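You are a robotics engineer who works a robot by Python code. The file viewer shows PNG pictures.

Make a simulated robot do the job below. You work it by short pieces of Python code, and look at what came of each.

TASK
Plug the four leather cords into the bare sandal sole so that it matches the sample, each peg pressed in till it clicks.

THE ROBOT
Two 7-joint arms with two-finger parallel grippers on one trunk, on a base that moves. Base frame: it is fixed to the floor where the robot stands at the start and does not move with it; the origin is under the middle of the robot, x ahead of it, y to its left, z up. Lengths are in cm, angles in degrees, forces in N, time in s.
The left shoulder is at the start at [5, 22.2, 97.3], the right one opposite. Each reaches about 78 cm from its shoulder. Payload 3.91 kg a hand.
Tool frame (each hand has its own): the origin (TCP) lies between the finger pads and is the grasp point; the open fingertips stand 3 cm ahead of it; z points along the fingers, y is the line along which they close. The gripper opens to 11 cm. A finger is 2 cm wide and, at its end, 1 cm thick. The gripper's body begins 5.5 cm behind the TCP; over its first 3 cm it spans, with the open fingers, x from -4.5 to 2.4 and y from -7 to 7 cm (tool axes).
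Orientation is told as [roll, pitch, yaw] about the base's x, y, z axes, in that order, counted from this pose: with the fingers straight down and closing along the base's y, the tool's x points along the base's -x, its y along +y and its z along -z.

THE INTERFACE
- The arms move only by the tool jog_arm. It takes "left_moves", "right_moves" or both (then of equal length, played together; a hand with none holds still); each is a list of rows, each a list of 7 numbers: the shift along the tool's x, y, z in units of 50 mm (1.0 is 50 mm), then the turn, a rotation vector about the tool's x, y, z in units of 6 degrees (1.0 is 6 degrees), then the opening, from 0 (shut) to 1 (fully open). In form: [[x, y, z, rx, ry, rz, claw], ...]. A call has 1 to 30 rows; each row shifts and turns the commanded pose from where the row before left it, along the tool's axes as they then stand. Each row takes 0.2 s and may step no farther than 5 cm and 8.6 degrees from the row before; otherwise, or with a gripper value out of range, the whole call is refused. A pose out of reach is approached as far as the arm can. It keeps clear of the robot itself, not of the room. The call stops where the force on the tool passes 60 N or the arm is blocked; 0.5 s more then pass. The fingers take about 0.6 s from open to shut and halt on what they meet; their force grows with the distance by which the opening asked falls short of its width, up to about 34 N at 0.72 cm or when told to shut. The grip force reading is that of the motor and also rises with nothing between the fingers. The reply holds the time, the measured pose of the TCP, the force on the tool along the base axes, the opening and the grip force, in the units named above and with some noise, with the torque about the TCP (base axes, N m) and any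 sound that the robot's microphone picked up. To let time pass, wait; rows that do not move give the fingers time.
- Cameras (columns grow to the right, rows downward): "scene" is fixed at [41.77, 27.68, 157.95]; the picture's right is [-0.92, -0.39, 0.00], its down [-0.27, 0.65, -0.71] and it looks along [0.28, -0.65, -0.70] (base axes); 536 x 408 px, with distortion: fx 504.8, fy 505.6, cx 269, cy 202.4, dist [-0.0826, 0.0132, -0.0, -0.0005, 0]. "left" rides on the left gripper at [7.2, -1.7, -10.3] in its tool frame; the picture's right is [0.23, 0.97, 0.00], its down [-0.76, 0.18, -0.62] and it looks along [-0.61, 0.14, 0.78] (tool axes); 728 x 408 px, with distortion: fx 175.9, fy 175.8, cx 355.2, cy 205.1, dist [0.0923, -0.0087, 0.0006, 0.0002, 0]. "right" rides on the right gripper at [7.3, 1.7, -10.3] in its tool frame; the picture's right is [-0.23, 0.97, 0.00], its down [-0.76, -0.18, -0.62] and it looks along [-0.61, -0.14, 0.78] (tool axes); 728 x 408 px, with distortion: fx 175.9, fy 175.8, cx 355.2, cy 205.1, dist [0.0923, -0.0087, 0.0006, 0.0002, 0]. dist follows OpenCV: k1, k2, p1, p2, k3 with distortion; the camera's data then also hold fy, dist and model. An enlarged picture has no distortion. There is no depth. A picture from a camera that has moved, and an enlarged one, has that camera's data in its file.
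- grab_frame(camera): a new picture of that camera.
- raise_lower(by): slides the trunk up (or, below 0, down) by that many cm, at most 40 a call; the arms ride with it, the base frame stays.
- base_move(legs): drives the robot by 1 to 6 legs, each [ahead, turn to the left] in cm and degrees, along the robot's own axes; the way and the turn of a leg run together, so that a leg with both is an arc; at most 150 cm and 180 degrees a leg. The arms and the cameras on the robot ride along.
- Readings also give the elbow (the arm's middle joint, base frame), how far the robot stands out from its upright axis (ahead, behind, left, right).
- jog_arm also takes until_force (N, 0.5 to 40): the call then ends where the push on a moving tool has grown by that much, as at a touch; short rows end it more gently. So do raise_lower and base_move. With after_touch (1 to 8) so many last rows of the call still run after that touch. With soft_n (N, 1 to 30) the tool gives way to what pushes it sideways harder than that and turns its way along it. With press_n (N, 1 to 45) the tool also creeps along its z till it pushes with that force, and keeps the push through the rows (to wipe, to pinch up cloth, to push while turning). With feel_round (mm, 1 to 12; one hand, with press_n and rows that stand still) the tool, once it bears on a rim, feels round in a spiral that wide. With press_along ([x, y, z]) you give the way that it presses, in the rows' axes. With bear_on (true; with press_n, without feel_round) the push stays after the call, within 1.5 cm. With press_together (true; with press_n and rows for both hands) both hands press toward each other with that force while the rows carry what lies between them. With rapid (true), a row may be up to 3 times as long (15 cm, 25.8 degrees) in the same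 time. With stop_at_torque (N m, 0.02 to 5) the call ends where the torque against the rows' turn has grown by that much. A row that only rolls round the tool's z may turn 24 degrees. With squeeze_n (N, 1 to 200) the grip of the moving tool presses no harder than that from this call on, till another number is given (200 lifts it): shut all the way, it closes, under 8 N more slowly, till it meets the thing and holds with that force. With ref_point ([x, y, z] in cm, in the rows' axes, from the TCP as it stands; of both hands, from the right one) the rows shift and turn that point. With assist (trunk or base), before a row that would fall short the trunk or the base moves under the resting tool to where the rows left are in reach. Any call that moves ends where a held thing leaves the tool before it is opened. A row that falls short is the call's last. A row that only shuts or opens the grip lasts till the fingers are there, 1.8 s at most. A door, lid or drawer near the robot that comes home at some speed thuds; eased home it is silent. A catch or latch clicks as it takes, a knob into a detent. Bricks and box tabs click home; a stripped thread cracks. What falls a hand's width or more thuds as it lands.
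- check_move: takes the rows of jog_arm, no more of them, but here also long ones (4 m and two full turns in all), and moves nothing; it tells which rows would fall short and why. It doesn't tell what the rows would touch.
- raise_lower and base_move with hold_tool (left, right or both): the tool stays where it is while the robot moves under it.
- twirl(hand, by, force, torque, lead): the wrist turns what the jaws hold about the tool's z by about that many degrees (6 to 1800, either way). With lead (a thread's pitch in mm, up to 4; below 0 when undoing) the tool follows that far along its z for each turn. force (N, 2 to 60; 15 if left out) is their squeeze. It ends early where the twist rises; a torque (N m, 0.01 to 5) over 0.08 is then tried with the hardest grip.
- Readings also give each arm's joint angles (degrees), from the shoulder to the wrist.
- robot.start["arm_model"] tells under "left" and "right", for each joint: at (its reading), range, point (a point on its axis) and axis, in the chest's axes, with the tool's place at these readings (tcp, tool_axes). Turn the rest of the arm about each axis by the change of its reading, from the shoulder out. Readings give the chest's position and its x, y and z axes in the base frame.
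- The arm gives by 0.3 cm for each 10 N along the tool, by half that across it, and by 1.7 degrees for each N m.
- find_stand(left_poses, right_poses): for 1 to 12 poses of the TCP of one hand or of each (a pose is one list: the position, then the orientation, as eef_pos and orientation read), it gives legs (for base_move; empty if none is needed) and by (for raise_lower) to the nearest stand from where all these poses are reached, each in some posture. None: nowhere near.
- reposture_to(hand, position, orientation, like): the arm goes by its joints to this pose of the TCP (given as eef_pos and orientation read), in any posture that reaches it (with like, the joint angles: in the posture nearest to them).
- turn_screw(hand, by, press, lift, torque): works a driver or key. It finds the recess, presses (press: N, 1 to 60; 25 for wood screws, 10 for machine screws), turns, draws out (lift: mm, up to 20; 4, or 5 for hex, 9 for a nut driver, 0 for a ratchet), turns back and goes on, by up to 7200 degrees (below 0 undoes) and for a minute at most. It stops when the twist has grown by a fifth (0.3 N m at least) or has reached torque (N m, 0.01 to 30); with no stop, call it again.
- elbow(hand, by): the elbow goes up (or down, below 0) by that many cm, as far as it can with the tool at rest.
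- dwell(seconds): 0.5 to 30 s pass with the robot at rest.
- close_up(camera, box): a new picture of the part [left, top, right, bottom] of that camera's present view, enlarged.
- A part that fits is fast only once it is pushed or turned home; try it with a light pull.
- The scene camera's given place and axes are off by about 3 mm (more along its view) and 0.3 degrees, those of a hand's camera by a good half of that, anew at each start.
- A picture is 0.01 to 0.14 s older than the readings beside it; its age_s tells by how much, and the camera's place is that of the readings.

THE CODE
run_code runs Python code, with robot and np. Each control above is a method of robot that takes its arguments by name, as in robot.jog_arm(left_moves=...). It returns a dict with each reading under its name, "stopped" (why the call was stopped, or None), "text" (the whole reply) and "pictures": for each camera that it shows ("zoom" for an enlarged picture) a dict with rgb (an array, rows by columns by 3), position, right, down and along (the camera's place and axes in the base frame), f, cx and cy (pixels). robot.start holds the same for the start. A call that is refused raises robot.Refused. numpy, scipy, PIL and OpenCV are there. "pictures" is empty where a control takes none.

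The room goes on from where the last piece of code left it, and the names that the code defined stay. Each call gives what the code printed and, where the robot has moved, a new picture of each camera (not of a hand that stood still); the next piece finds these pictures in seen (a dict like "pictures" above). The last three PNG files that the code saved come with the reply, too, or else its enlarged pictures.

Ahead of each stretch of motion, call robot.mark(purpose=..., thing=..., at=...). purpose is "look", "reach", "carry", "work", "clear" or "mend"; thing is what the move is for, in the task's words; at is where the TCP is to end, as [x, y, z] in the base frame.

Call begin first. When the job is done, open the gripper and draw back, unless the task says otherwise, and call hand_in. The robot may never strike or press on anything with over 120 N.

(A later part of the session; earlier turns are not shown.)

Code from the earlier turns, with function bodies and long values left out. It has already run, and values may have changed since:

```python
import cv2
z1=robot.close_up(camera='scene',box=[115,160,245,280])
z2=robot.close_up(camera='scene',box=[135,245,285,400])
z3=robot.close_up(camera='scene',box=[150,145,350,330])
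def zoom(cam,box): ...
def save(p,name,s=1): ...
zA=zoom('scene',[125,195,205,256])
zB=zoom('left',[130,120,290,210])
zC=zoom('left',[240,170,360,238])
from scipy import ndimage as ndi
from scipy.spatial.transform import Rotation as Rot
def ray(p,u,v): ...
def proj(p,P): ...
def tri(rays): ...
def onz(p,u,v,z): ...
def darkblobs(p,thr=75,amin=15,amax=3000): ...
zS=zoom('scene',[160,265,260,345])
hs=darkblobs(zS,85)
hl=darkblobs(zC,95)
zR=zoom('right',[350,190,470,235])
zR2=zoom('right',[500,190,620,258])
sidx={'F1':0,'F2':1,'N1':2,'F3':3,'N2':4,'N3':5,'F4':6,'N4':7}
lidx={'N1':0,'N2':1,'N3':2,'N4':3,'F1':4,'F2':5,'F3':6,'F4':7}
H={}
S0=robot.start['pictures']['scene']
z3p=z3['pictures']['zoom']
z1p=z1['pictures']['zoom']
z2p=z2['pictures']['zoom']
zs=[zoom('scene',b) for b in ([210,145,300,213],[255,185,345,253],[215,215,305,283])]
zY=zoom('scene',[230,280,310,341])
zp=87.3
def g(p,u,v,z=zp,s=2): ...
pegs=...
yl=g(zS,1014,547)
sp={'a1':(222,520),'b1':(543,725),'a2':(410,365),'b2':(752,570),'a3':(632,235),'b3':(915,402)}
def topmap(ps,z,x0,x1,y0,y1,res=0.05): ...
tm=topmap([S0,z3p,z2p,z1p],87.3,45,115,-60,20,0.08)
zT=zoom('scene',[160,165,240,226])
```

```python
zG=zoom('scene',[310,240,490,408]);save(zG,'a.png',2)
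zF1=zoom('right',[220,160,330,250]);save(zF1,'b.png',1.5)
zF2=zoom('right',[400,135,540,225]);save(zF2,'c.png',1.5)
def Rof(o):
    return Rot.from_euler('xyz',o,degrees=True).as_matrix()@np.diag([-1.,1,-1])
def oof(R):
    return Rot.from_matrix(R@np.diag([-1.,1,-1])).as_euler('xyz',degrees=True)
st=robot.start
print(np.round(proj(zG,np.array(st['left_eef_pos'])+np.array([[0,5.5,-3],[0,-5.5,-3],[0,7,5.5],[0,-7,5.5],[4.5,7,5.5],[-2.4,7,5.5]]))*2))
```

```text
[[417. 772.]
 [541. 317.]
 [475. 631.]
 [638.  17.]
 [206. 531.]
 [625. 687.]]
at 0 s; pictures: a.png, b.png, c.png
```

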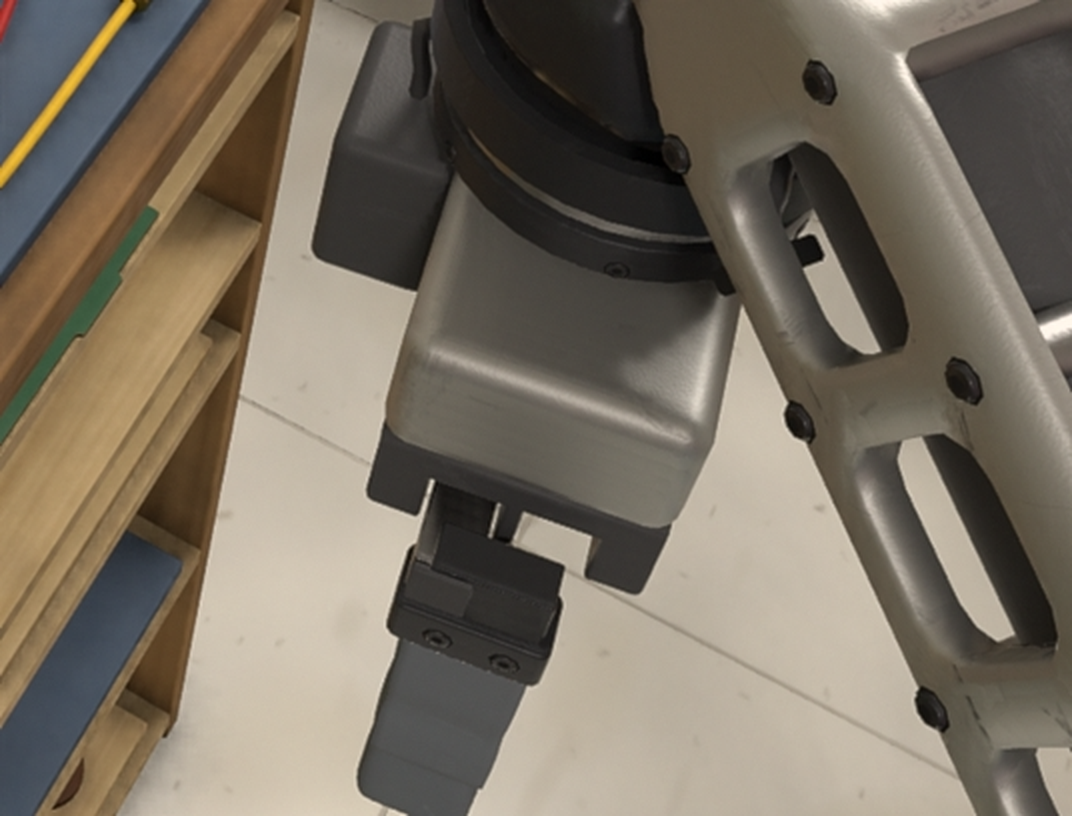

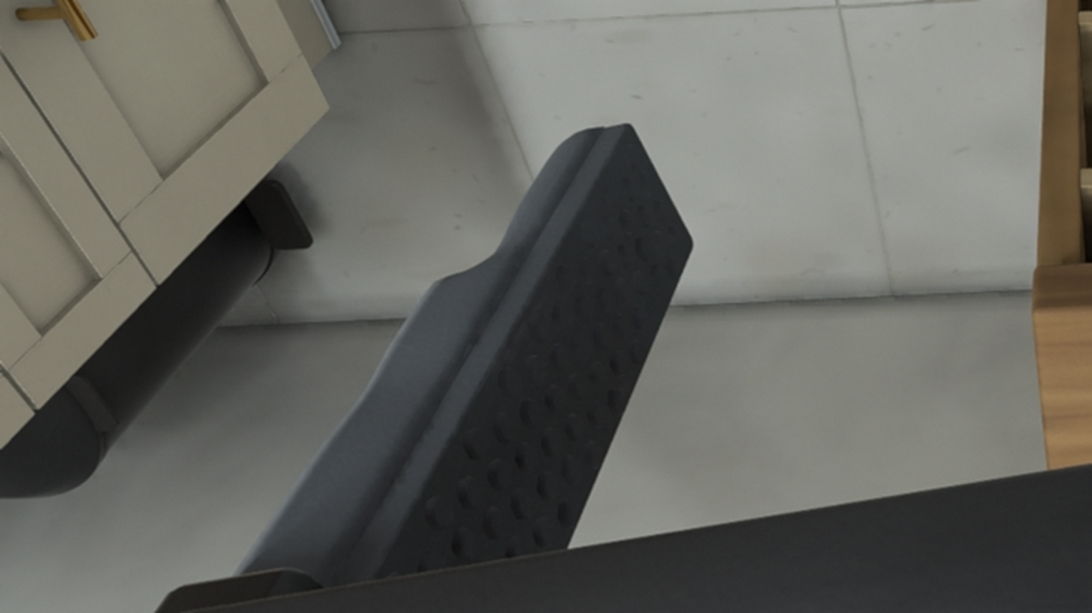

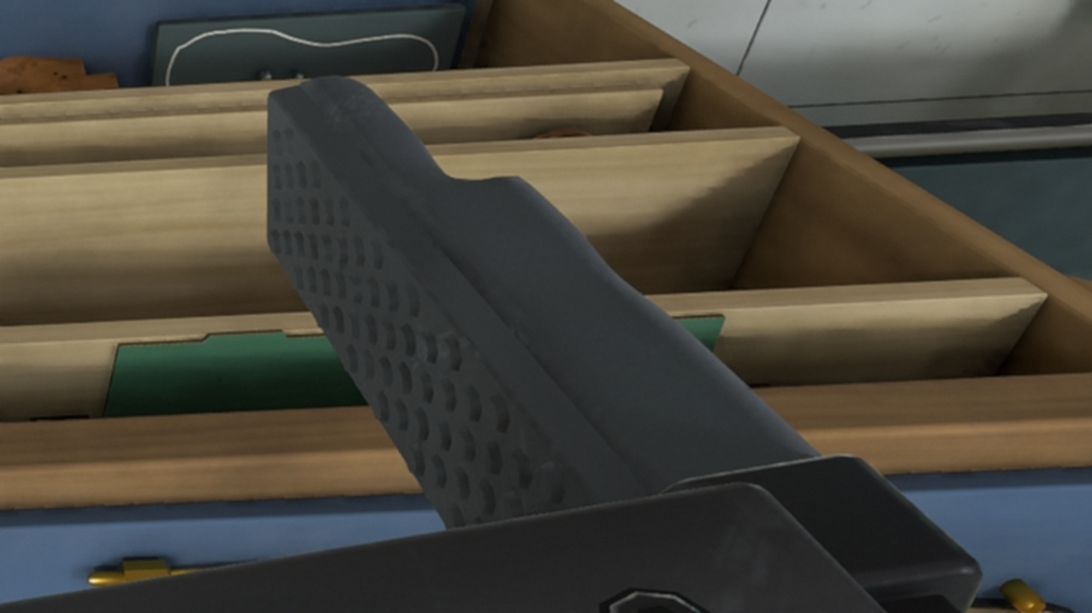

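```python
def totool(p,pos,R):
    q=dict(p);q['position']=R.T@(p['position']-pos)
    for k in('right','down','along'): q[k]=R.T@p[k]
    return q
def onplane(p,u,v,n,c):
    o,d=ray(p,u,v);n=np.array(n,float);return o+d*(c-o@n)/(d@n)
Rr=Rof(st['right_orientation']);pr=np.array(st['right_eef_pos'])
t1=totool(zF1,pr,Rr);t2=totool(zF2,pr,Rr);t0=totool(st['pictures']['right'],pr,Rr)
print(t0['position'],t0['right'],t0['down'],t0['along'])
for uv in [(629,122),(694,245),(567,547),(385,572)]: print(onplane(t1,uv[0]/1.5,uv[1]/1.5,[0,1,0],-5.5))
for uv in [(267,92),(267,246),(447,528),(590,503)]: print(onplane(t2,uv[0]/1.5,uv[1]/1.5,[0,1,0],5.5))
print('outer')
for uv in [(360,82),(445,175),(520,178),(620,280),(815,452)]: print(onplane(t2,uv[0]/1.5,uv[1]/1.5,[1,0,0],0.95))
print('body')
for uv in [(503,206),(209,260),(180,302),(555,260),(100,406),(700,400)]: print(onplane(t0,*uv,[1,0,0],2.3))

AM=st['arm_model']
def fk(h,q):
    m=AM[h];R=np.eye(3);t=np.zeros(3);pts=[];axs=[]
    for i in range(7):
        p=np.array(m['point'][i]);a=np.array(m['axis'][i]);a=a/np.linalg.norm(a)
        pts.append(R@p+t);axs.append(R@a)
        th=np.radians(q[i]-m['at'][i]);K=np.array([[0,-a[2],a[1]],[a[2],0,-a[0]],[-a[1],a[0],0]])
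        Ri=np.eye(3)+np.sin(th)*K+(1-np.cos(th))*K@K
        t=t+R@(p-Ri@p);R=R@Ri
    return R@np.array(m['tcp'])+t,R@np.array(m['tool_axes']).T,np.array(pts),np.array(axs)
for h in('left','right'):
    p,R,pts,axs=fk(h,np.zeros(7));print(h,p,'\n',R,'\n',pts,'\n',axs)
save(st['pictures']['scene'],'a.png',2);save(st['pictures']['right'],'b.png',1.5);save(st['pictures']['left'],'c.png',1.5)
```

```text
[  7.31   1.66 -10.1 ] [-0.23  0.97 -0.  ] [-0.76 -0.18 -0.62] [-0.61 -0.14  0.78]
[ 1.19 -5.5   3.15]
[-0.75 -5.5   3.15]
[-0.75 -5.5  -2.08]
[ 1.08 -5.5  -3.84]
[1.21 5.5  3.02]
[-0.72  5.5   3.  ]
[-0.68  5.5  -2.18]
[ 1.18  5.5  -4.01]
outer
[0.95 6.6  3.32]
[0.95 6.56 0.92]
[0.95 7.1  0.58]
[ 0.95  7.05 -1.32]
[ 0.95  7.11 -3.66]
body
[ 2.3   5.65 -5.18]
[ 2.3  -5.72 -5.49]
[ 2.3  -5.54 -7.1 ]
[ 2.3   5.51 -7.25]
[ 2.3  -5.51 -9.26]
[ 2.3   5.45 -9.46]
left [  5.01  22.23 -77.56] 
 [[-1.  0.  0.]
 [ 0.  1. -0.]
 [-0. -0. -1.]] 
 [[  5.    15.78   0.  ]
 [  5.    22.22   0.  ]
 [  5.    22.23  -8.93]
 [  7.    22.23 -29.76]
 [  4.99  22.23 -38.98]
 [  5.01  22.23 -58.56]
 [  5.01  22.23 -64.06]] 
 [[ 0. -1.  0.]
 [ 1.  0.  0.]
 [-0.  0.  1.]
 [-0. -1.  0.]
 [-0.  0.  1.]
 [-0. -1.  0.]
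 [-0.  0.  1.]]
right [  5.   -22.22 -77.57] 
 [[-1. -0. -0.]
 [-0.  1. -0.]
 [ 0. -0. -1.]] 
 [[  5.   -15.78   0.  ]
 [  5.   -22.22   0.  ]
 [  5.   -22.22  -8.93]
 [  6.99 -22.22 -29.76]
 [  5.   -22.22 -38.98]
 [  5.   -22.22 -58.57]
 [  5.   -22.22 -64.07]] 
 [[ 0. -1.  0.]
 [-1.  0.  0.]
 [-0. -0. -1.]
 [ 0. -1.  0.]
 [ 0. -0. -1.]
 [ 0. -1.  0.]
 [-0. -0. -1.]]
at 0 s; pictures: a.png, b.png, c.png
```

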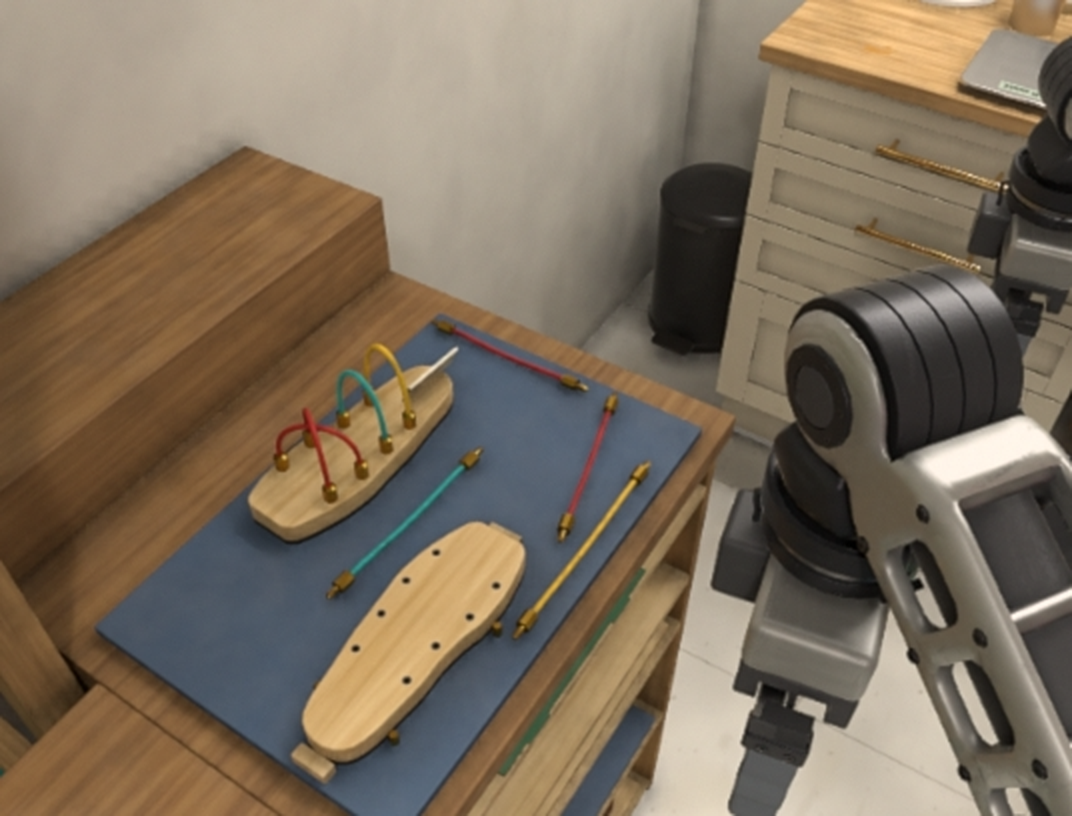

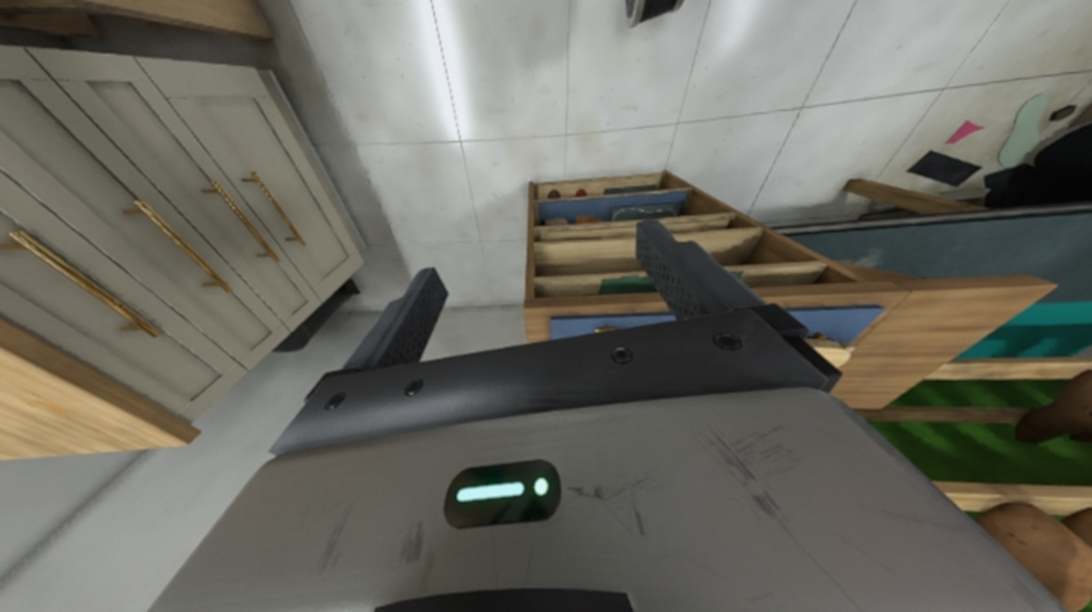

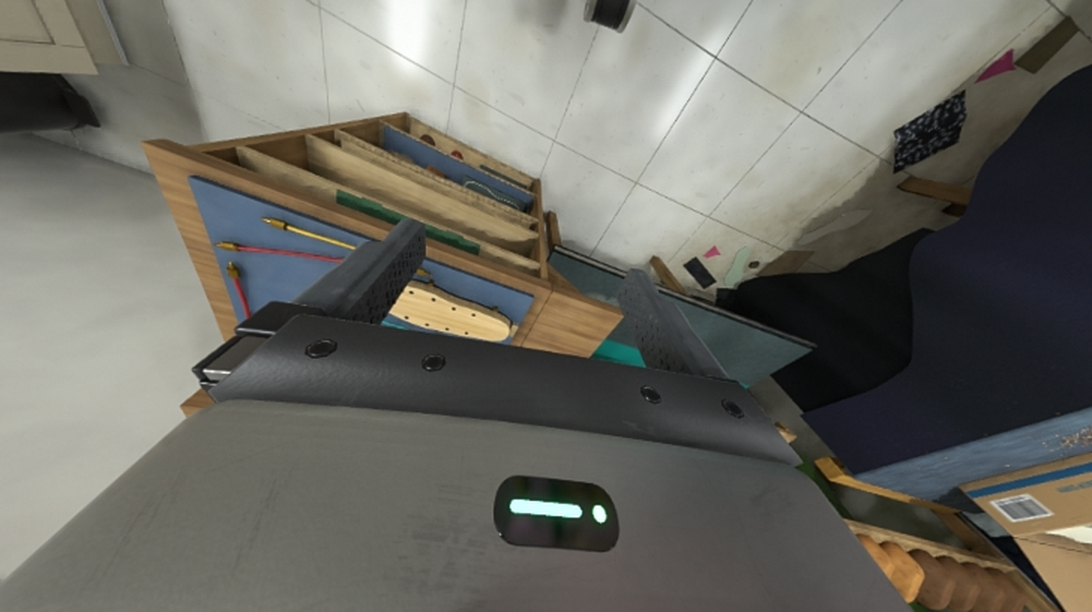

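```python
for i in range(3):
    r=robot.grab_frame(camera='right');p=r['pictures']['right'];print(list(r.keys()),p['position'],p['along']*100)
print(r['text'])
R0=st['pictures']['right'];L0=st['pictures']['left']
print('chest corner',tri([ray(S0,381,24),ray(R0,124,297)]))
print('table corner',tri([ray(S0,367,208),ray(R0,349,206),ray(L0,96,95)]))
print('floor: table foot',onz(R0,353,121,0),onz(L0,272,75,0),onz(L0,361,119,0),onz(R0,444,113,0))
print('chest foot',onz(R0,186,47,0),onz(R0,243,175,0))
zq=[zoom('left',[240,135,310,190]),zoom('left',[395,165,465,220])]
save(zq[0],'a.png',1.5);save(zq[1],'b.png',1.5)
r=robot.check_move(right_moves=[[0,0,1,0,0,0,1]]);print(r)
```

```text
['stopped', 'text', 'taken', 'pictures'] [ 24.42 -37.5  119.74] [ 60.79 -13.98 -78.16]
['stopped', 'text', 'taken', 'pictures'] [ 24.42 -37.5  119.74] [ 60.79 -13.98 -78.16]
['stopped', 'text', 'taken', 'pictures'] [ 24.42 -37.5  119.74] [ 60.79 -13.98 -78.16]
taken
chest corner (array([  67.25, -121.03,   89.34]), [0.10908616548461667, 0.10908616548459667])
table corner (array([ 50.96, -45.32,  85.74]), [0.3648815802552097, 0.2019067384674007, 0.2393882594086039])
floor: table foot [ 52.03 -45.14   0.  ] [ 51.58 -44.85   0.  ] [60.77  8.94  0.  ] [61.    8.56  0.  ]
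chest foot [   5.43 -115.56    0.  ] [  70.76 -133.56    0.  ]
{'stopped': None, 'text': 'every row is in reach', 'every row is in reach': '', 'pictures': {}}
at 0 s; pictures: scene, a.png, b.png
```

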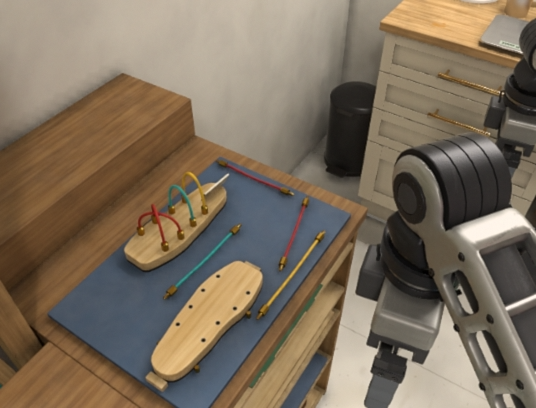

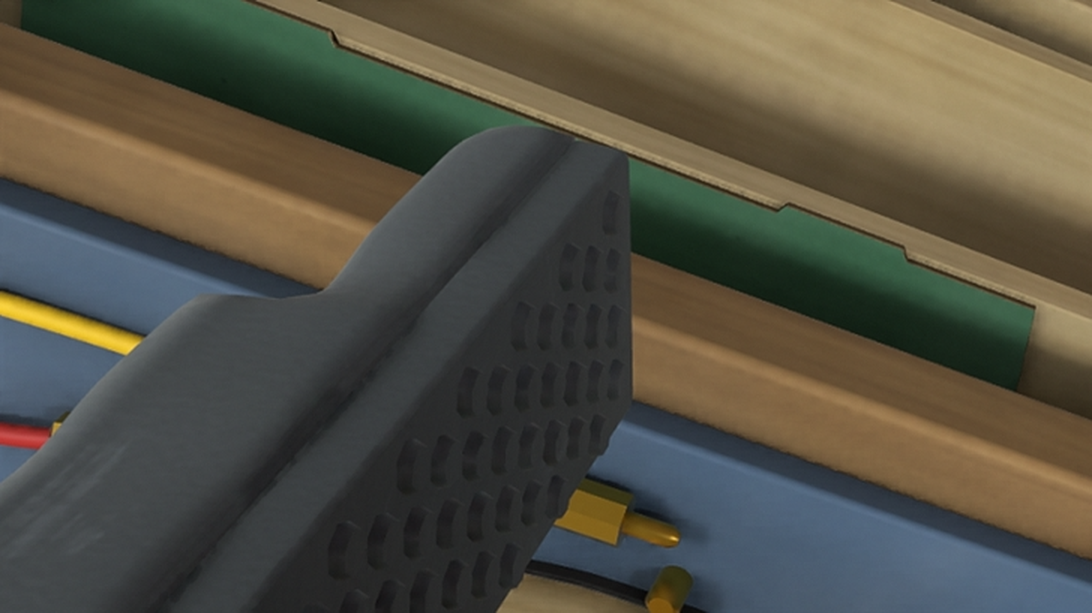

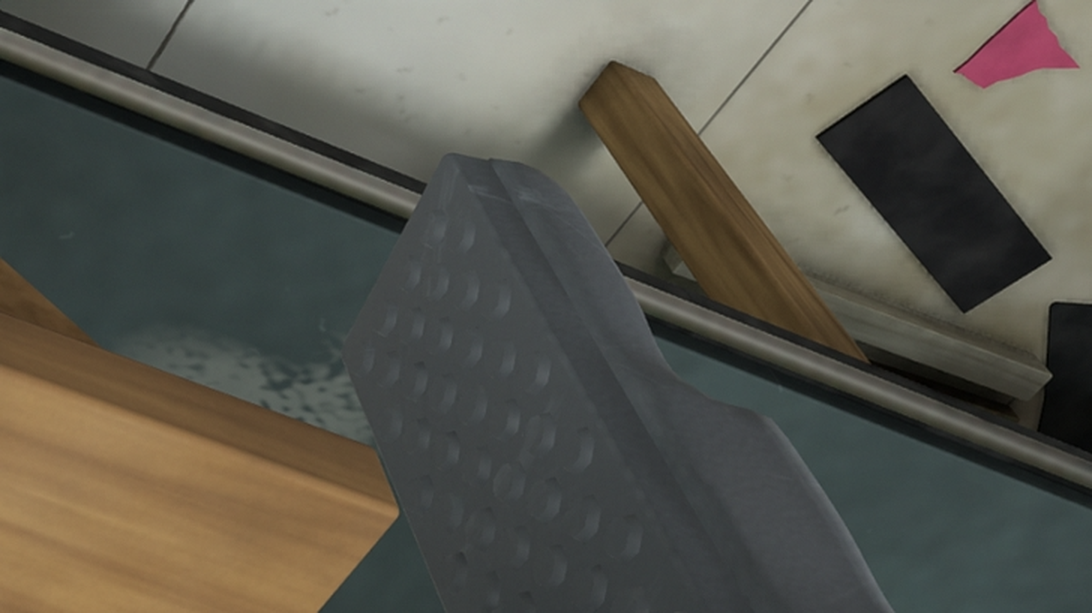

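```python
Rl=Rof(st['left_orientation']);pl=np.array(st['left_eef_pos'])
a=totool(zq[0],pl,Rl);b=totool(zq[1],pl,Rl);print(a['position'])
for uv in [(628,150),(633,402)]: print(onplane(a,uv[0]/1.5,uv[1]/1.5,[0,1,0],-5.5))
for uv in [(444,151),(341,352)]: print(onplane(b,uv[0]/1.5,uv[1]/1.5,[0,1,0],5.5))
from scipy.optimize import least_squares
Z=np.array([0,0,1.])
def az(d): return np.array([np.cos(np.radians(d)),np.sin(np.radians(d)),0])
def unit(v): v=np.array(v,float);return v/np.linalg.norm(v)
def grasp_pose(base,a,n,th=45,ca=None,cn=None):
    # base: centre of the peg body's face at the pin; a: toward pin; n: away from the hand. camera on the pin side
    c,s=np.cos(np.radians(th)),np.sin(np.radians(th))
    z=c*n+s*a;x=c*a-s*n;y=np.cross(z,x)
    if ca is None: ca=-0.15-0.97*c
    if cn is None: cn=0.5-0.97*s
    return base+ca*a+cn*n-3*z,np.stack([x,y,z],1)
def ik(h,p,R,q0,chest,Rc=np.eye(3),w=0.002,it=40,qref=None):
    p=Rc.T@(p-chest);R=Rc.T@R;q=np.array(q0,float);rg=np.array(AM[h]['range'])
    for i in range(it):
        pp,RR,pts,axs=fk(h,q)
        e=np.r_[p-pp,20*Rot.from_matrix(R@RR.T).as_rotvec()]
        J=np.vstack([np.cross(axs,pp-pts).T,20*axs.T])
        Ji=J.T@np.linalg.inv(J@J.T+0.5*np.eye(6))
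        dq=Ji@e
        if qref is not None and i<it-8:
            dq+=(np.eye(7)-np.linalg.pinv(J)@J)@np.radians(qref-q)*0.2
        dq*=min(1,0.3/(np.abs(dq).max()+1e-9))
        q=np.clip(q+np.degrees(dq),rg[:,0],rg[:,1])
        if qref is None and np.linalg.norm(e)<0.01: break
    return q,np.linalg.norm(e),Rc@pts[3]+chest
sx=az(-10);sy=az(80)
def pegbase(k): t,b=pegs[k];a=unit(t-b);return t-1.2*a,a
TP={}
for k in ['y_right','t_right','rB_right','rA_far','rA_near','t_left','rB_left']:
    b,a=pegbase(k);TP['R '+k]=('right',)+grasp_pose(b,a,-Z,40)
for k in ['F1','F4']: TP['R '+k]=('right',)+grasp_pose(H[k],-Z,sy,40)
for k in ['N1','N4']: TP['L '+k]=('left',)+grasp_pose(H[k],-Z,sx,45)
TP['R lean']=('right',)+grasp_pose(H['F2']+[0,0,16],unit(-Z+0.7*sx),sy,40)
qn={'right':np.array([30,40,0,80,0,-40,0.]),'left':np.array([30,40,0,80,0,-40,0.])}
for bx,hd,tz in [(15,0,20),(20,0,20),(20,-10,20),(20,-10,10)]:
    print('--',bx,hd,tz)
    ch=bx*az(hd/2)+[0,0,97.27+tz];Rc=Rot.from_euler('z',hd,degrees=True).as_matrix()
    for k,(h,p,R) in TP.items():
        q,e,el=ik(h,p,R,qn[h],ch,Rc,qref=qn[h],it=60);print(f'{k:12s}',np.round(q),round(e,2),np.round(el))
```

```text
[  7.26  -1.72 -10.15]
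[ 1.63 -5.5   1.83]
[-0.14 -5.5   1.83]
[0.84 5.5  3.43]
[-1.14  5.5   3.4 ]
-- 15 0 20
R y_right    [  56.   40.  -67.   96.   42. -115.  -37.] 5.87 [ 40. -40. 104.]
R t_right    [  65.   -0.  -30.   29.  -10. -107.  -69.] 0.0 [ 48. -21. 106.]
R rB_right   [  41.   41.  -43.   91.   16. -115.  -74.] 0.0 [ 37. -41. 101.]
R rA_far     [  53.   37.  -34.   50.   43.  -53. -172.] 0.0 [ 41. -39. 104.]
R rA_near    [  78.   20.  -12.    2.    5. -108.  -15.] 6.68 [ 47. -33. 109.]
R t_left     [ 55.  -7.  27.  49.  15. -98.  94.] 0.0 [ 45. -19. 102.]
R rB_left    [  31.   20.    8.   79.   58. -115.   93.] 2.16 [ 36. -33.  94.]
R F1         [ 38.  18.  -4.  72.  68. -97. -70.] 0.0 [ 39. -31.  96.]
R F4         [ 41.   8. -12.  71.  61. -89. -63.] 0.0 [ 41. -26.  96.]
L N1         [ 26. -23. -48.  83. -25. -83.  38.] 1.47 [33.  9. 94.]
L N4         [ 20. -15. -36. 100. -19. -84.  24.] 0.0 [31. 14. 91.]
R lean       [ 42.  30. -15. 102.  70. -78. -63.] 0.0 [ 39. -37.  99.]
-- 20 0 20
R y_right    [  59.   47.  -76.  109.   52. -115.  -24.] 5.26 [ 44. -43. 106.]
R t_right    [  54.   11.  -41.   59.    3. -115.  -63.] 3.52 [ 50. -27. 101.]
R rB_right   [  37.   49.  -46.  105.   23. -115.  -66.] 1.32 [ 39. -44. 102.]
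R rA_far     [  45.   50.  -38.   70.   47.  -54. -160.] 0.0 [ 40. -44. 104.]
R rA_near    [  76.   21.   -8.    4.    3. -110.  -15.] 4.85 [ 51. -33. 108.]
R t_left     [  46.  -15.   31.   71.    9. -109.   92.] 0.0 [ 47. -16.  98.]
R rB_left    [  20.   27.    7.   93.   70. -115.  100.] 0.53 [ 36. -36.  93.]
R F1         [ 29.  25.  -6.  87.  75. -95. -63.] 0.0 [ 40. -34.  94.]
R F4         [ 33.  15. -17.  87.  67. -87. -54.] 0.0 [ 42. -29.  94.]
L N1         [ 17. -23. -53.  92. -31. -87.  38.] 1.12 [34.  9. 92.]
L N4         [ 13. -13. -41. 109. -23. -88.  25.] 0.0 [33. 14. 90.]
R lean       [ 36.  37. -15. 115.  73. -76. -56.] 0.0 [ 41. -40.  99.]
-- 20 -10 20
R y_right    [  63.   30.  -80.   98.   48. -115.  -29.] 5.85 [ 42. -42. 105.]
R t_right    [  62.  -10.  -37.   35.   -9. -111.  -67.] 0.0 [ 48. -23. 105.]
R rB_right   [  46.   32.  -53.   95.   16. -115.  -71.] 1.55 [ 38. -42. 100.]
R rA_far     [  55.   31.  -44.   58.   41.  -55. -164.] 0.0 [ 40. -42. 103.]
R rA_near    [  78.    8.  -11.    2.    4. -108.  -11.] 5.63 [ 48. -34. 109.]
R t_left     [ 51. -20.  22.  55.  11. -99.  95.] 0.0 [ 45. -19. 101.]
R rB_left    [  31.   14.   -2.   85.   59. -115.   97.] 2.03 [ 36. -34.  93.]
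R F1         [ 38.  11. -13.  77.  67. -96. -67.] 0.0 [ 39. -33.  95.]
R F4         [ 40.   0. -21.  74.  60. -88. -60.] 0.0 [ 41. -27.  96.]
L N1         [ 12. -19. -44. 104. -35. -90.  34.] 0.0 [34.  7. 90.]
L N4         [  9.  -6. -34. 120. -23. -91.  25.] 0.0 [34. 14. 88.]
R lean       [ 45.  22. -25. 106.  68. -78. -59.] 0.0 [ 40. -38.  99.]
-- 20 -10 10
R y_right    [  92.   32.  -98.  103.   77. -115.  -21.] 3.25 [ 44. -43. 107.]
R t_right    [  69.   -7.  -39.   44.   -5. -115.  -72.] 4.73 [ 49. -24.  98.]
R rB_right   [  70.   39.  -68.  100.   40. -115.  -63.] 4.81 [ 41. -45.  99.]
R rA_far     [  62.   33.  -40.   65.   42.  -69. -164.] 0.0 [ 41. -43.  97.]
R rA_near    [  86.    8.   -9.    7.    1. -111.  -12.] 9.27 [ 49. -34. 103.]
R t_left     [  59.  -23.   24.   62.    8. -111.  101.] 0.06 [ 47. -18.  95.]
R rB_left    [  43.   26.  -14.   90.   82. -115.  115.] 0.82 [ 38. -40.  89.]
R F1         [  47.   12.  -13.   82.   72. -103.  -54.] 0.0 [ 42. -34.  89.]
R F4         [ 49.   0. -20.  80.  63. -96. -48.] 0.0 [ 44. -28.  89.]
L N1         [  26.  -23.  -44.  108.  -31. -108.   30.] 0.24 [39.  4. 84.]
L N4         [  25.  -10.  -33.  125.  -21. -111.   21.] 0.0 [41. 11. 82.]
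R lean       [ 59.  17. -21. 102.  70. -89. -52.] 0.0 [ 45. -37.  94.]
at 0 s; pictures: none, as the robot has not moved
```

```python
def bestik(h,p,R,chest,Rc,seeds=None):
    rg=np.array(AM[h]['range']);best=None
    for e2 in (0,30,60,90):
      for e3 in (-60,0):
        qr=np.array([40,e2,e3,80,e2*0.8,-70,0.])
        q,e,el=ik(h,p,R,qr,chest,Rc,qref=qr,it=35)
        m=np.minimum(q-rg[:,0],rg[:,1]-q).min()-10*e
        if best is None or m>best[0]: best=(m,q,el)
    return best
TP={}
for k in ['y_right','t_right','rB_right','rA_far','t_left','rB_left']:
    b,a=pegbase(k);TP['R '+k]=('right',)+grasp_pose(b,a,-Z,35)
for k in ['y_right','t_right','rB_right']:
    b,a=pegbase(k);TP['L '+k]=('left',)+grasp_pose(b,a,-Z,40)
for k in ['F1','F4']: TP['R '+k]=('right',)+grasp_pose(H[k],-Z,sy,35)
for k in ['N1','N4']: TP['L '+k]=('left',)+grasp_pose(H[k],-Z,sx,45)
TP['L air']=('left',)+grasp_pose(H['N1']+[-3,-3,12],-Z,sx,45)
for bx,hd,tz in [(15,-10,25),(20,-10,25),(20,-20,25),(20,-20,18)]:
    print('--',bx,hd,tz)
    ch=bx*az(hd/2)+[0,0,97.27+tz];Rc=Rot.from_euler('z',hd,degrees=True).as_matrix()
    for k,(h,p,R) in TP.items():
        m,q,el=bestik(h,p,R,ch,Rc);print(f'{k:12s}',np.round(q),round(m),np.round(el))
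```

```text
-- 15 -10 25
R y_right    [  68.   26.  -89.   82.   53. -108.  -33.] 7 [ 39. -40. 112.]
R t_right    [ 73.  -6. -86.  23.  48. -93. -56.] -13 [ 44. -20. 114.]
R rB_right   [ 70.  32. -90.  75.  46. -94. -57.] 21 [ 38. -42. 113.]
R rA_far     [ 64.   7.   9.  19.   2. -48. 167.] -10 [ 43. -34. 115.]
R t_left     [ 66.  -4. -40.  19.  69. -72. 100.] 3 [ 45. -23. 115.]
R rB_left    [ 54.  35. -59.  66.  95. -81.  95.] 34 [ 34. -43. 108.]
L y_right    [ 53. -18. -56.  43.  63. -60. 131.] 5 [ 44.   5. 106.]
L t_right    [ 68. -23.  -8.   6.  38. -62. 100.] -56 [ 46.   4. 110.]
L rB_right   [  67.  -23. -115.    2.  -47.   42.  -51.] -105 [ 46.   2. 113.]
R F1         [ 53.  19. -46.  47. 100. -74. -84.] 41 [ 38. -36. 106.]
R F4         [ 55.   7. -50.  45.  95. -66. -77.] 30 [ 40. -30. 106.]
L N1         [ 45.   3. -73.  91.   1. -88.  73.] 26 [ 45.  16. 102.]
L N4         [ 22.   9. -43. 106.  -9. -83.  44.] 32 [36. 21. 95.]
L air        [  60.   -4.  -72.   97.   13. -105.   75.] 10 [ 48.  11. 108.]
-- 20 -10 25
R y_right    [  65.   32.  -89.   95.   53. -112.  -26.] 3 [ 42. -43. 111.]
R t_right    [ 72.  -3. -89.  30.  51. -97. -51.] 18 [ 49. -26. 113.]
R rB_right   [ 67.  39. -89.  90.  45. -98. -51.] 17 [ 40. -45. 113.]
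R rA_far     [ 53.  -2.  32.  45. -13. -60. 156.] 16 [ 45. -29. 106.]
R t_left     [ 59.  10. -56.  47.  80. -70. 116.] 33 [ 46. -32. 108.]
R rB_left    [ 50.  44. -60.  83.  97. -77. 102.] 38 [ 35. -47. 108.]
L y_right    [ 42. -16. -53.  61.  50. -66. 140.] 7 [ 47.   6. 102.]
L t_right    [ 63. -16. -55.  23.  79. -61. 110.] -15 [ 51.   2. 113.]
L rB_right   [  73.  -23. -119.   23.  -55.   33.  -33.] -117 [ 51.   2. 114.]
R F1         [ 45.  28. -47.  69. 101. -69. -75.] 46 [ 39. -41. 104.]
R F4         [ 48.  17. -54.  67.  94. -61. -66.] 40 [ 42. -35. 104.]
L N1         [ 34.   1. -68.  99. -10. -94.  67.] 21 [45. 15. 98.]
L N4         [ 16.  10. -46. 115. -14. -87.  46.] 28 [39. 22. 94.]
L air        [  29.  -19.  -55.  105.  -25. -109.   45.] 4 [41.  6. 99.]
-- 20 -20 25
R y_right    [  68.   15.  -93.   83.   53. -110.  -31.] 5 [ 40. -41. 111.]
R t_right    [ 69. -23. -55.   7.  13. -90. -62.] -30 [ 44. -25. 111.]
R rB_right   [ 71.  22. -94.  78.  46. -96. -54.] 19 [ 39. -44. 113.]
R rA_far     [ 71.  -3.  12.   5.  -6. -41. 168.] 1 [ 44. -34. 113.]
R t_left     [ 66. -14. -54.  18.  79. -69. 102.] 3 [ 46. -24. 114.]
R rB_left    [ 54.  26. -62.  71.  91. -82. 100.] 33 [ 34. -45. 107.]
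L y_right    [ 36.  -2. -46.  78.  46. -71. 146.] 21 [48.  7. 99.]
L t_right    [ 59.   2. -54.  41.  80. -63. 118.] 25 [ 56.   6. 108.]
L rB_right   [ 45. -16. -44.  51.  36. -58. 156.] 7 [ 48.  -1. 104.]
R F1         [ 52.  11. -51.  53.  97. -72. -80.] 34 [ 38. -38. 105.]
R F4         [ 53.  -2. -55.  49.  92. -65. -73.] 21 [ 41. -32. 105.]
L N1         [ 11.  -1. -44. 110. -29. -90.  47.] 22 [38. 11. 93.]
L N4         [ -0.   8. -27. 125. -20. -85.  35.] 19 [35. 18. 93.]
L air        [  23.  -14.  -47.  116.  -33. -112.   39.] 3 [41.  3. 96.]
-- 20 -20 18
R y_right    [  77.   17.  -92.   90.   61. -115.  -29.] -2 [ 41. -42. 109.]
R t_right    [ 77. -23. -39.   3.   0. -96. -66.] -34 [ 46. -24. 107.]
R rB_right   [  78.   24.  -91.   85.   51. -104.  -56.] 11 [ 39. -45. 109.]
R rA_far     [ 66. -11.  28.  33. -20. -61. 162.] 10 [ 44. -31. 105.]
R t_left     [ 71. -10. -56.  29.  81. -76. 112.] 13 [ 45. -29. 107.]
R rB_left    [ 61.  29. -62.  78.  96. -86. 107.] 29 [ 35. -46. 103.]
L y_right    [ 42.  -2. -47.  85.  49. -78. 154.] 18 [51.  6. 94.]
L t_right    [ 63.   6. -54.  52.  80. -69. 128.] 29 [ 58.   8. 103.]
L rB_right   [ 50. -16. -43.  60.  36. -68. 162.] 7 [50. -1. 98.]
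R F1         [ 57.  14. -51.  63.  98. -75. -69.] 37 [ 38. -40. 100.]
R F4         [ 58.   1. -56.  59.  93. -67. -62.] 24 [ 41. -34. 101.]
L N1         [  17.   -6.  -43.  117.  -29. -102.   40.] 13 [40.  8. 87.]
L N4         [  3.  -9. -20. 132. -27. -94.  15.] 12 [33. 10. 86.]
L air        [  28.  -23.  -41.  117.  -41. -115.   26.] -18 [41. -1. 92.]
at 0 s; pictures: none, as the robot has not moved
```

```python
TP['L air']=('left',)+grasp_pose(H['N1']+[0,0,12],-Z,sx,40)
TP['L air lean']=('left',)+grasp_pose(H['N3']+[0,0,12],unit(-Z-0.4*sx),unit(sx-0.4*Z),40)
TP['R air']=('right',)+grasp_pose(H['F4']+[3,0,5],unit(-Z+0.4*sx),sy,45)
for bx,by,hd,tz in [(16,-10,-12,24),(18,-8,-12,24),(16,-10,-5,24)]:
    print('--',bx,by,hd,tz)
    ch=np.array([bx,by,97.27+tz]);Rc=Rot.from_euler('z',hd,degrees=True).as_matrix()
    for k,(h,p,R) in TP.items():
        m,q,el=bestik(h,p,R,ch,Rc);print(f'{k:12s}',np.round(q),round(m),np.round(el))
```

```text
-- 16 -10 -12 24
R y_right    [  69.   13.  -91.   79.   56. -113.  -25.] 2 [ 42. -43. 111.]
R t_right    [ 70. -23. -23.   7. -16. -92. -59.] -40 [ 43. -26. 110.]
R rB_right   [  71.   21.  -92.   77.   49. -101.  -49.] 14 [ 41. -47. 112.]
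R rA_far     [  72.   13.  -81.   30.   64.  -44. -158.] 14 [ 43. -43. 112.]
R t_left     [ 67. -12. -54.  19.  78. -66. 109.] -6 [ 45. -27. 114.]
R rB_left    [ 54.  27. -61.  74.  90. -78. 109.] 37 [ 36. -49. 106.]
L y_right    [ 42.   2. -52.  76.  58. -70. 140.] 25 [ 46.   6. 100.]
L t_right    [ 70. -11. -52.   8.  88. -68.  94.] 5 [ 51.  -2. 113.]
L rB_right   [  87.  -13. -128.   52.  -44.   22.  -33.] 10 [ 52.  -3. 118.]
R F1         [ 53.  12. -51.  55.  96. -67. -73.] 35 [ 39. -42. 104.]
R F4         [ 56.  -4. -54.  44.  91. -60. -70.] 19 [ 42. -34. 106.]
L N1         [ 20.   8. -47. 112. -14. -89.  48.] 26 [37. 11. 94.]
L N4         [  7.  12. -23. 121.  -7. -82.  28.] 23 [32. 15. 92.]
L air        [  23.   -5.  -38.  122.  -21. -103.   30.] 12 [38.  4. 95.]
L air lean   [  65.   33.  -60.  115.   48. -103.   67.] 12 [ 52.  20. 111.]
R air        [ 63.   2. -66.  62.  74. -49. -55.] 25 [ 43. -38. 108.]
-- 18 -8 -12 24
R y_right    [  68.   18.  -91.   86.   56. -114.  -23.] 1 [ 43. -43. 110.]
R t_right    [  66.  -16.  -55.   22.   13. -102.  -56.] -17 [ 46. -23. 114.]
R rB_right   [  71.   26.  -92.   84.   48. -102.  -48.] 13 [ 41. -47. 112.]
R rA_far     [  71.   22.  -84.   42.   63.  -44. -153.] 19 [ 43. -45. 112.]
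R t_left     [ 65.  -7. -55.  27.  79. -68. 111.] 16 [ 46. -31. 110.]
R rB_left    [ 53.  33. -61.  80.  91. -78. 109.] 37 [ 36. -49. 106.]
L y_right    [ 40.  -2. -51.  77.  53. -71. 142.] 21 [46.  6. 99.]
L t_right    [ 64.  -7. -53.  26.  83. -67. 106.] 16 [ 53.   2. 110.]
L rB_right   [  87.  -17. -131.   51.  -43.   20.  -29.] 6 [ 53.  -3. 119.]
R F1         [ 50.  18. -51.  63.  97. -66. -71.] 41 [ 39. -43. 104.]
R F4         [ 53.   3. -56.  56.  91. -60. -65.] 26 [ 42. -36. 104.]
L N1         [ 19.   6. -50. 111. -17. -91.  50.] 24 [39. 12. 94.]
L N4         [  5.   9. -26. 123. -12. -83.  29.] 21 [32. 16. 92.]
L air        [  23.   -7.  -42.  121.  -25. -104.   32.] 11 [39.  5. 95.]
L air lean   [  64.   29.  -61.  117.   47. -107.   71.] 8 [ 54.  20. 111.]
R air        [ 61.   8. -67.  71.  73. -50. -51.] 31 [ 44. -39. 108.]
-- 16 -10 -5 24
R y_right    [  67.   22.  -89.   87.   57. -115.  -20.] 0 [ 44. -44. 110.]
R t_right    [  68.  -13.  -53.   19.   15. -102.  -55.] -11 [ 47. -23. 114.]
R rB_right   [  69.   31.  -90.   85.   49. -103.  -45.] 12 [ 43. -48. 112.]
R rA_far     [  71.   30.  -85.   49.   61.  -45. -145.] 27 [ 43. -48. 113.]
R t_left     [ 64.  -0. -55.  32.  79. -67. 116.] 23 [ 46. -33. 109.]
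R rB_left    [ 51.  39. -60.  83.  92. -75. 112.] 40 [ 37. -51. 107.]
L y_right    [ 45.  -6. -55.  67.  60. -70. 135.] 17 [ 44.   5. 101.]
L t_right    [ 62. -17. -25.  22.  52. -73. 100.] -20 [ 48.  -2. 113.]
L rB_right   [ 55. -23. -54.  37.  55. -54. 142.] -6 [ 44.  -3. 107.]
R F1         [ 48.  23. -50.  67.  97. -63. -68.] 46 [ 40. -45. 104.]
R F4         [ 53.   8. -54.  58.  91. -57. -62.] 31 [ 43. -37. 104.]
L N1         [ 26.   6. -54. 106. -10. -87.  50.] 28 [37. 12. 95.]
L N4         [ 11.   7. -28. 115.  -7. -81.  25.] 29 [31. 14. 93.]
L air        [  26.   -8.  -42.  116.  -19. -100.   31.] 15 [37.  5. 96.]
L air lean   [  67.   24.  -63.  108.   47. -101.   64.] 14 [ 50.  20. 111.]
R air        [ 61.  13. -66.  73.  71. -48. -47.] 36 [ 45. -40. 108.]
at 0 s; pictures: none, as the robot has not moved
```

```python
robot.mark(purpose='reach',thing='the yellow cord on the bench',at=[57,-21,116.5])
r=robot.base_move(legs=[[0,-36],[20.8,18]]);print(r['text'])
if not r['stopped']:
    r=robot.raise_lower(by=22,hold_tool='both');print(r['text'])
last=r
```

```text
t: 3.7
left_eef_pos: [57.23, -21.3, 116.48]
left_orientation: [-0.2, -0.2, -18.0]
left_ft_force: [0.8, -0.2, 0.1]
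left_moment: [0.01, 0.03, 0.0]
left_gripper_width: 11.02
left_grasp_force: 0.1
left_joint angles: [147.0, -4.6, -117.1, 41.1, -30.2, 115.2, -134.5]
left_elbow: [45.0, 0.89, 121.75]
right_eef_pos: [36.67, -56.3, 109.62]
right_orientation: [0.1, 0.1, -17.9]
right_ft_force: [-0.2, -0.2, -0.2]
right_moment: [-0.03, 0.03, 0.03]
right_gripper_width: 11.01
right_grasp_force: 0.0
right_joint angles: [2.3, 128.6, 25.1, 89.6, 132.0, -111.9, 16.2]
right_elbow: [10.82, -54.11, 116.41]
trunk travel left (down, up): [-21.5, 26.8]
robot x, y, heading: [18.46, -9.9, -18.1]
stands out: [45.1, 29.3, 29.3, 51.9]
chest position: [18.58, -9.43, 97.32]
chest axes: [[0.9511, -0.3088, 0.0001], [0.3088, 0.9511, 0.0], [-0.0001, 0.0, 1.0]]
t: 7.4
left_eef_pos: [57.25, -21.26, 116.23]
left_orientation: [-0.1, -0.2, -18.0]
left_ft_force: [-0.2, 0.2, 0.3]
left_moment: [0.03, -0.01, 0.01]
left_gripper_width: 11.02
left_grasp_force: 0.1
left_joint angles: [140.7, 7.0, -123.9, 89.7, -37.0, 74.2, -121.2]
left_elbow: [49.55, 5.84, 141.8]
right_eef_pos: [36.74, -56.39, 109.56]
right_orientation: [0.1, 0.1, -17.9]
right_ft_force: [-0.1, 0.0, -0.2]
right_moment: [0.01, -0.01, 0.0]
right_gripper_width: 11.01
right_grasp_force: 0.0
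right_joint angles: [12.3, 100.8, 0.2, 119.9, 105.6, -95.5, 29.4]
right_elbow: [8.23, -60.42, 125.12]
trunk travel left (down, up): [-43.5, 4.8]
robot x, y, heading: [18.51, -9.92, -18.1]
stands out: [45.0, 29.3, 30.7, 58.2]
chest position: [18.64, -9.54, 119.22]
chest axes: [[0.9512, -0.3085, 0.0001], [0.3085, 0.9512, 0.0], [-0.0001, 0.0, 1.0]]
at 7 s; pictures: scene, right, left
```

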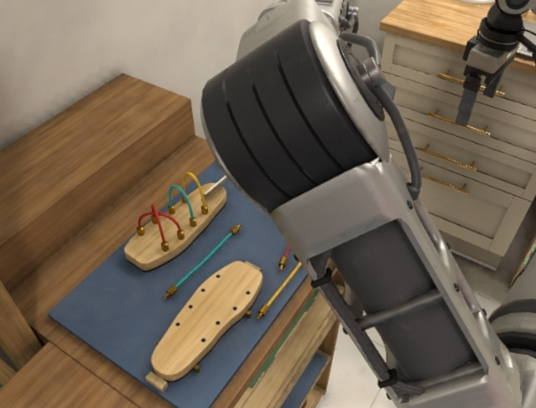

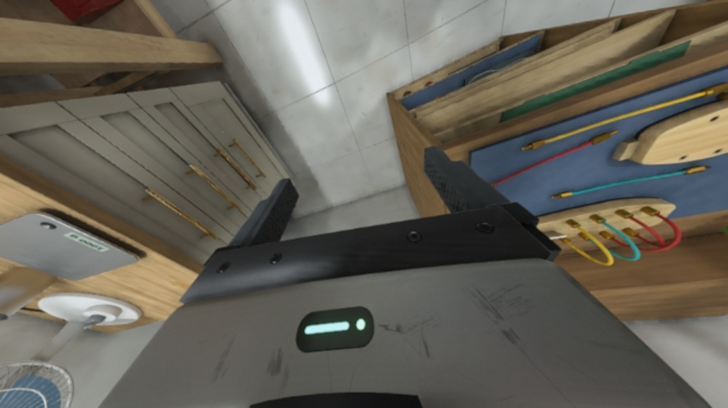

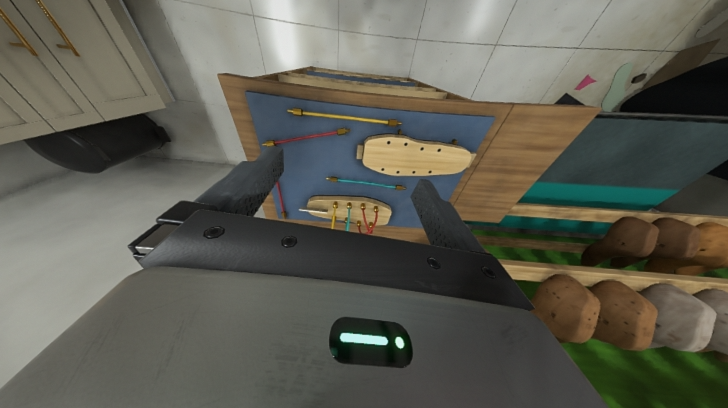

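```python
pL1=zoom('left',[352,122,482,195]);pL2=zoom('left',[290,172,410,240]);pL3=zoom('left',[255,100,355,156])
save(pL1,'a.png',1.5);save(pL2,'b.png',1.5);save(pL3,'c.png',1.5)
pR1=zoom('right',[490,110,630,200]);pR2=zoom('right',[610,75,728,175])
print(np.array(darkblobs(pL1,95)));print(np.array(darkblobs(pR2,80)))
for h in ('left','right'):
    t=totool(seen[h],np.array(last[h+'_eef_pos']),Rof(last[h+'_orientation']));print(t['position'],t['right']*100,t['along']*100)
print(proj(pL1,np.array(list(H.values()))))
```

```text
[[213.82 112.25 238.  ]
 [309.58 122.82 232.  ]
 [398.49 149.91 223.  ]
 [491.11 159.49 216.  ]
 [182.11 261.89 171.  ]
 [267.26 277.7  168.  ]
 [444.11 278.15 165.  ]
 [355.47 278.54 171.  ]]
[[687.05 153.96 252.  ]
 [552.11 190.94 223.  ]
 [697.05 277.37 187.  ]
 [567.58 316.13 165.  ]
 [455.3  338.28 156.  ]]
[  7.27  -1.75 -10.46] [22.74 97.38 -0.12] [-60.49  14.22  78.35]
[  7.24   1.63 -10.14] [-22.73  97.38   0.11] [-60.89 -14.31  78.02]
[[168.78 270.34]
 [253.8  285.45]
 [342.   285.89]
 [430.96 285.06]
 [198.32 123.34]
 [294.26 133.04]
 [383.52 159.19]
 [476.18 168.22]]
at 7 s; pictures: a.png, b.png, c.png
```

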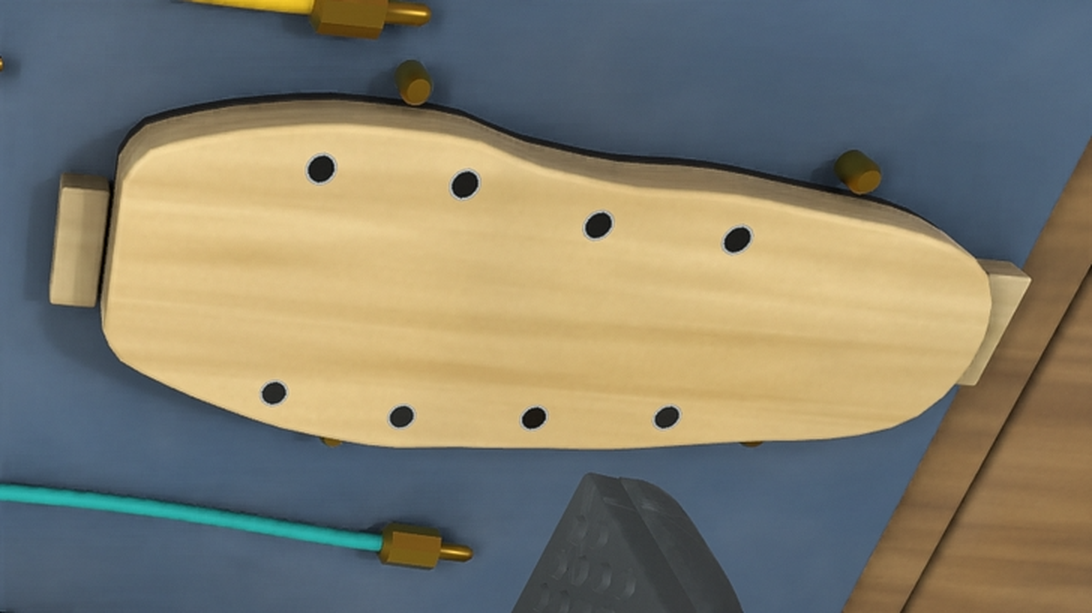

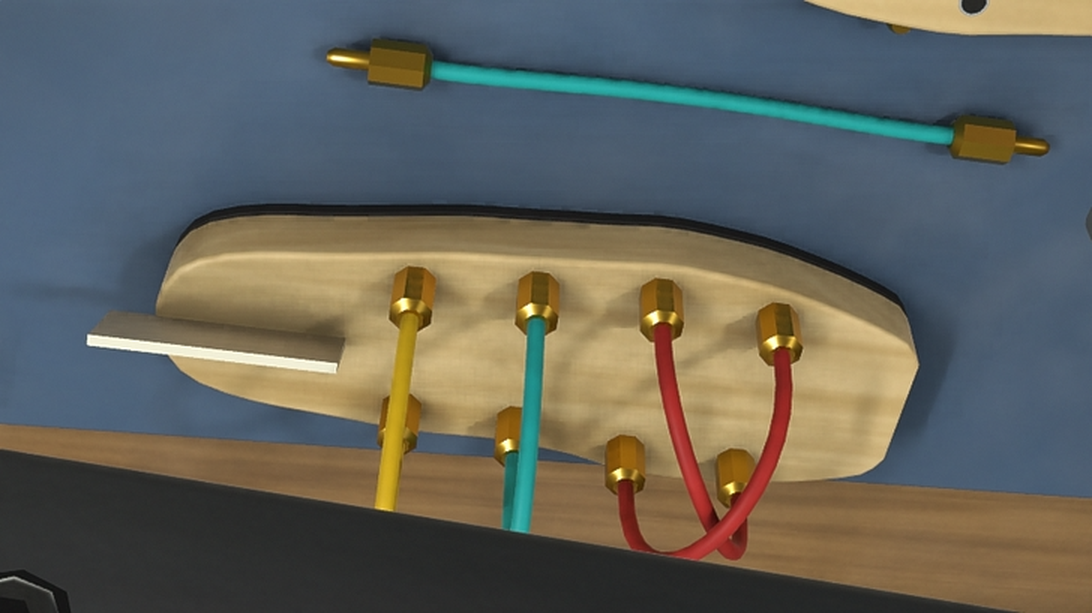

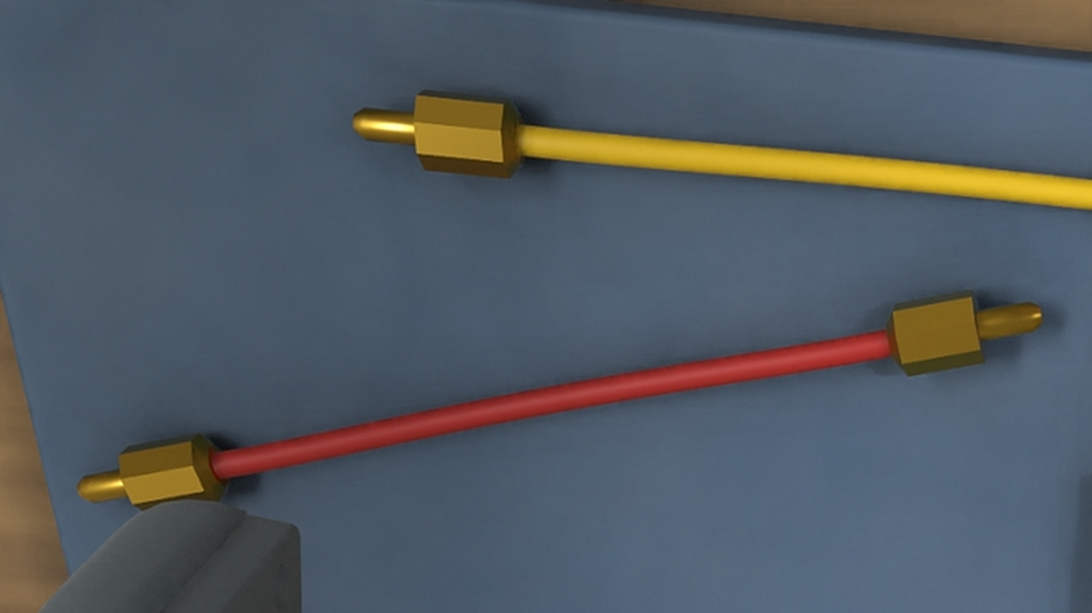

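```python
pR3=zoom('right',[540,185,700,275])
save(pR1,'a.png',1.5);save(pR2,'b.png',1.5);save(pR3,'c.png',1.5)
```

```text
at 7 s; pictures: a.png, b.png, c.png
```

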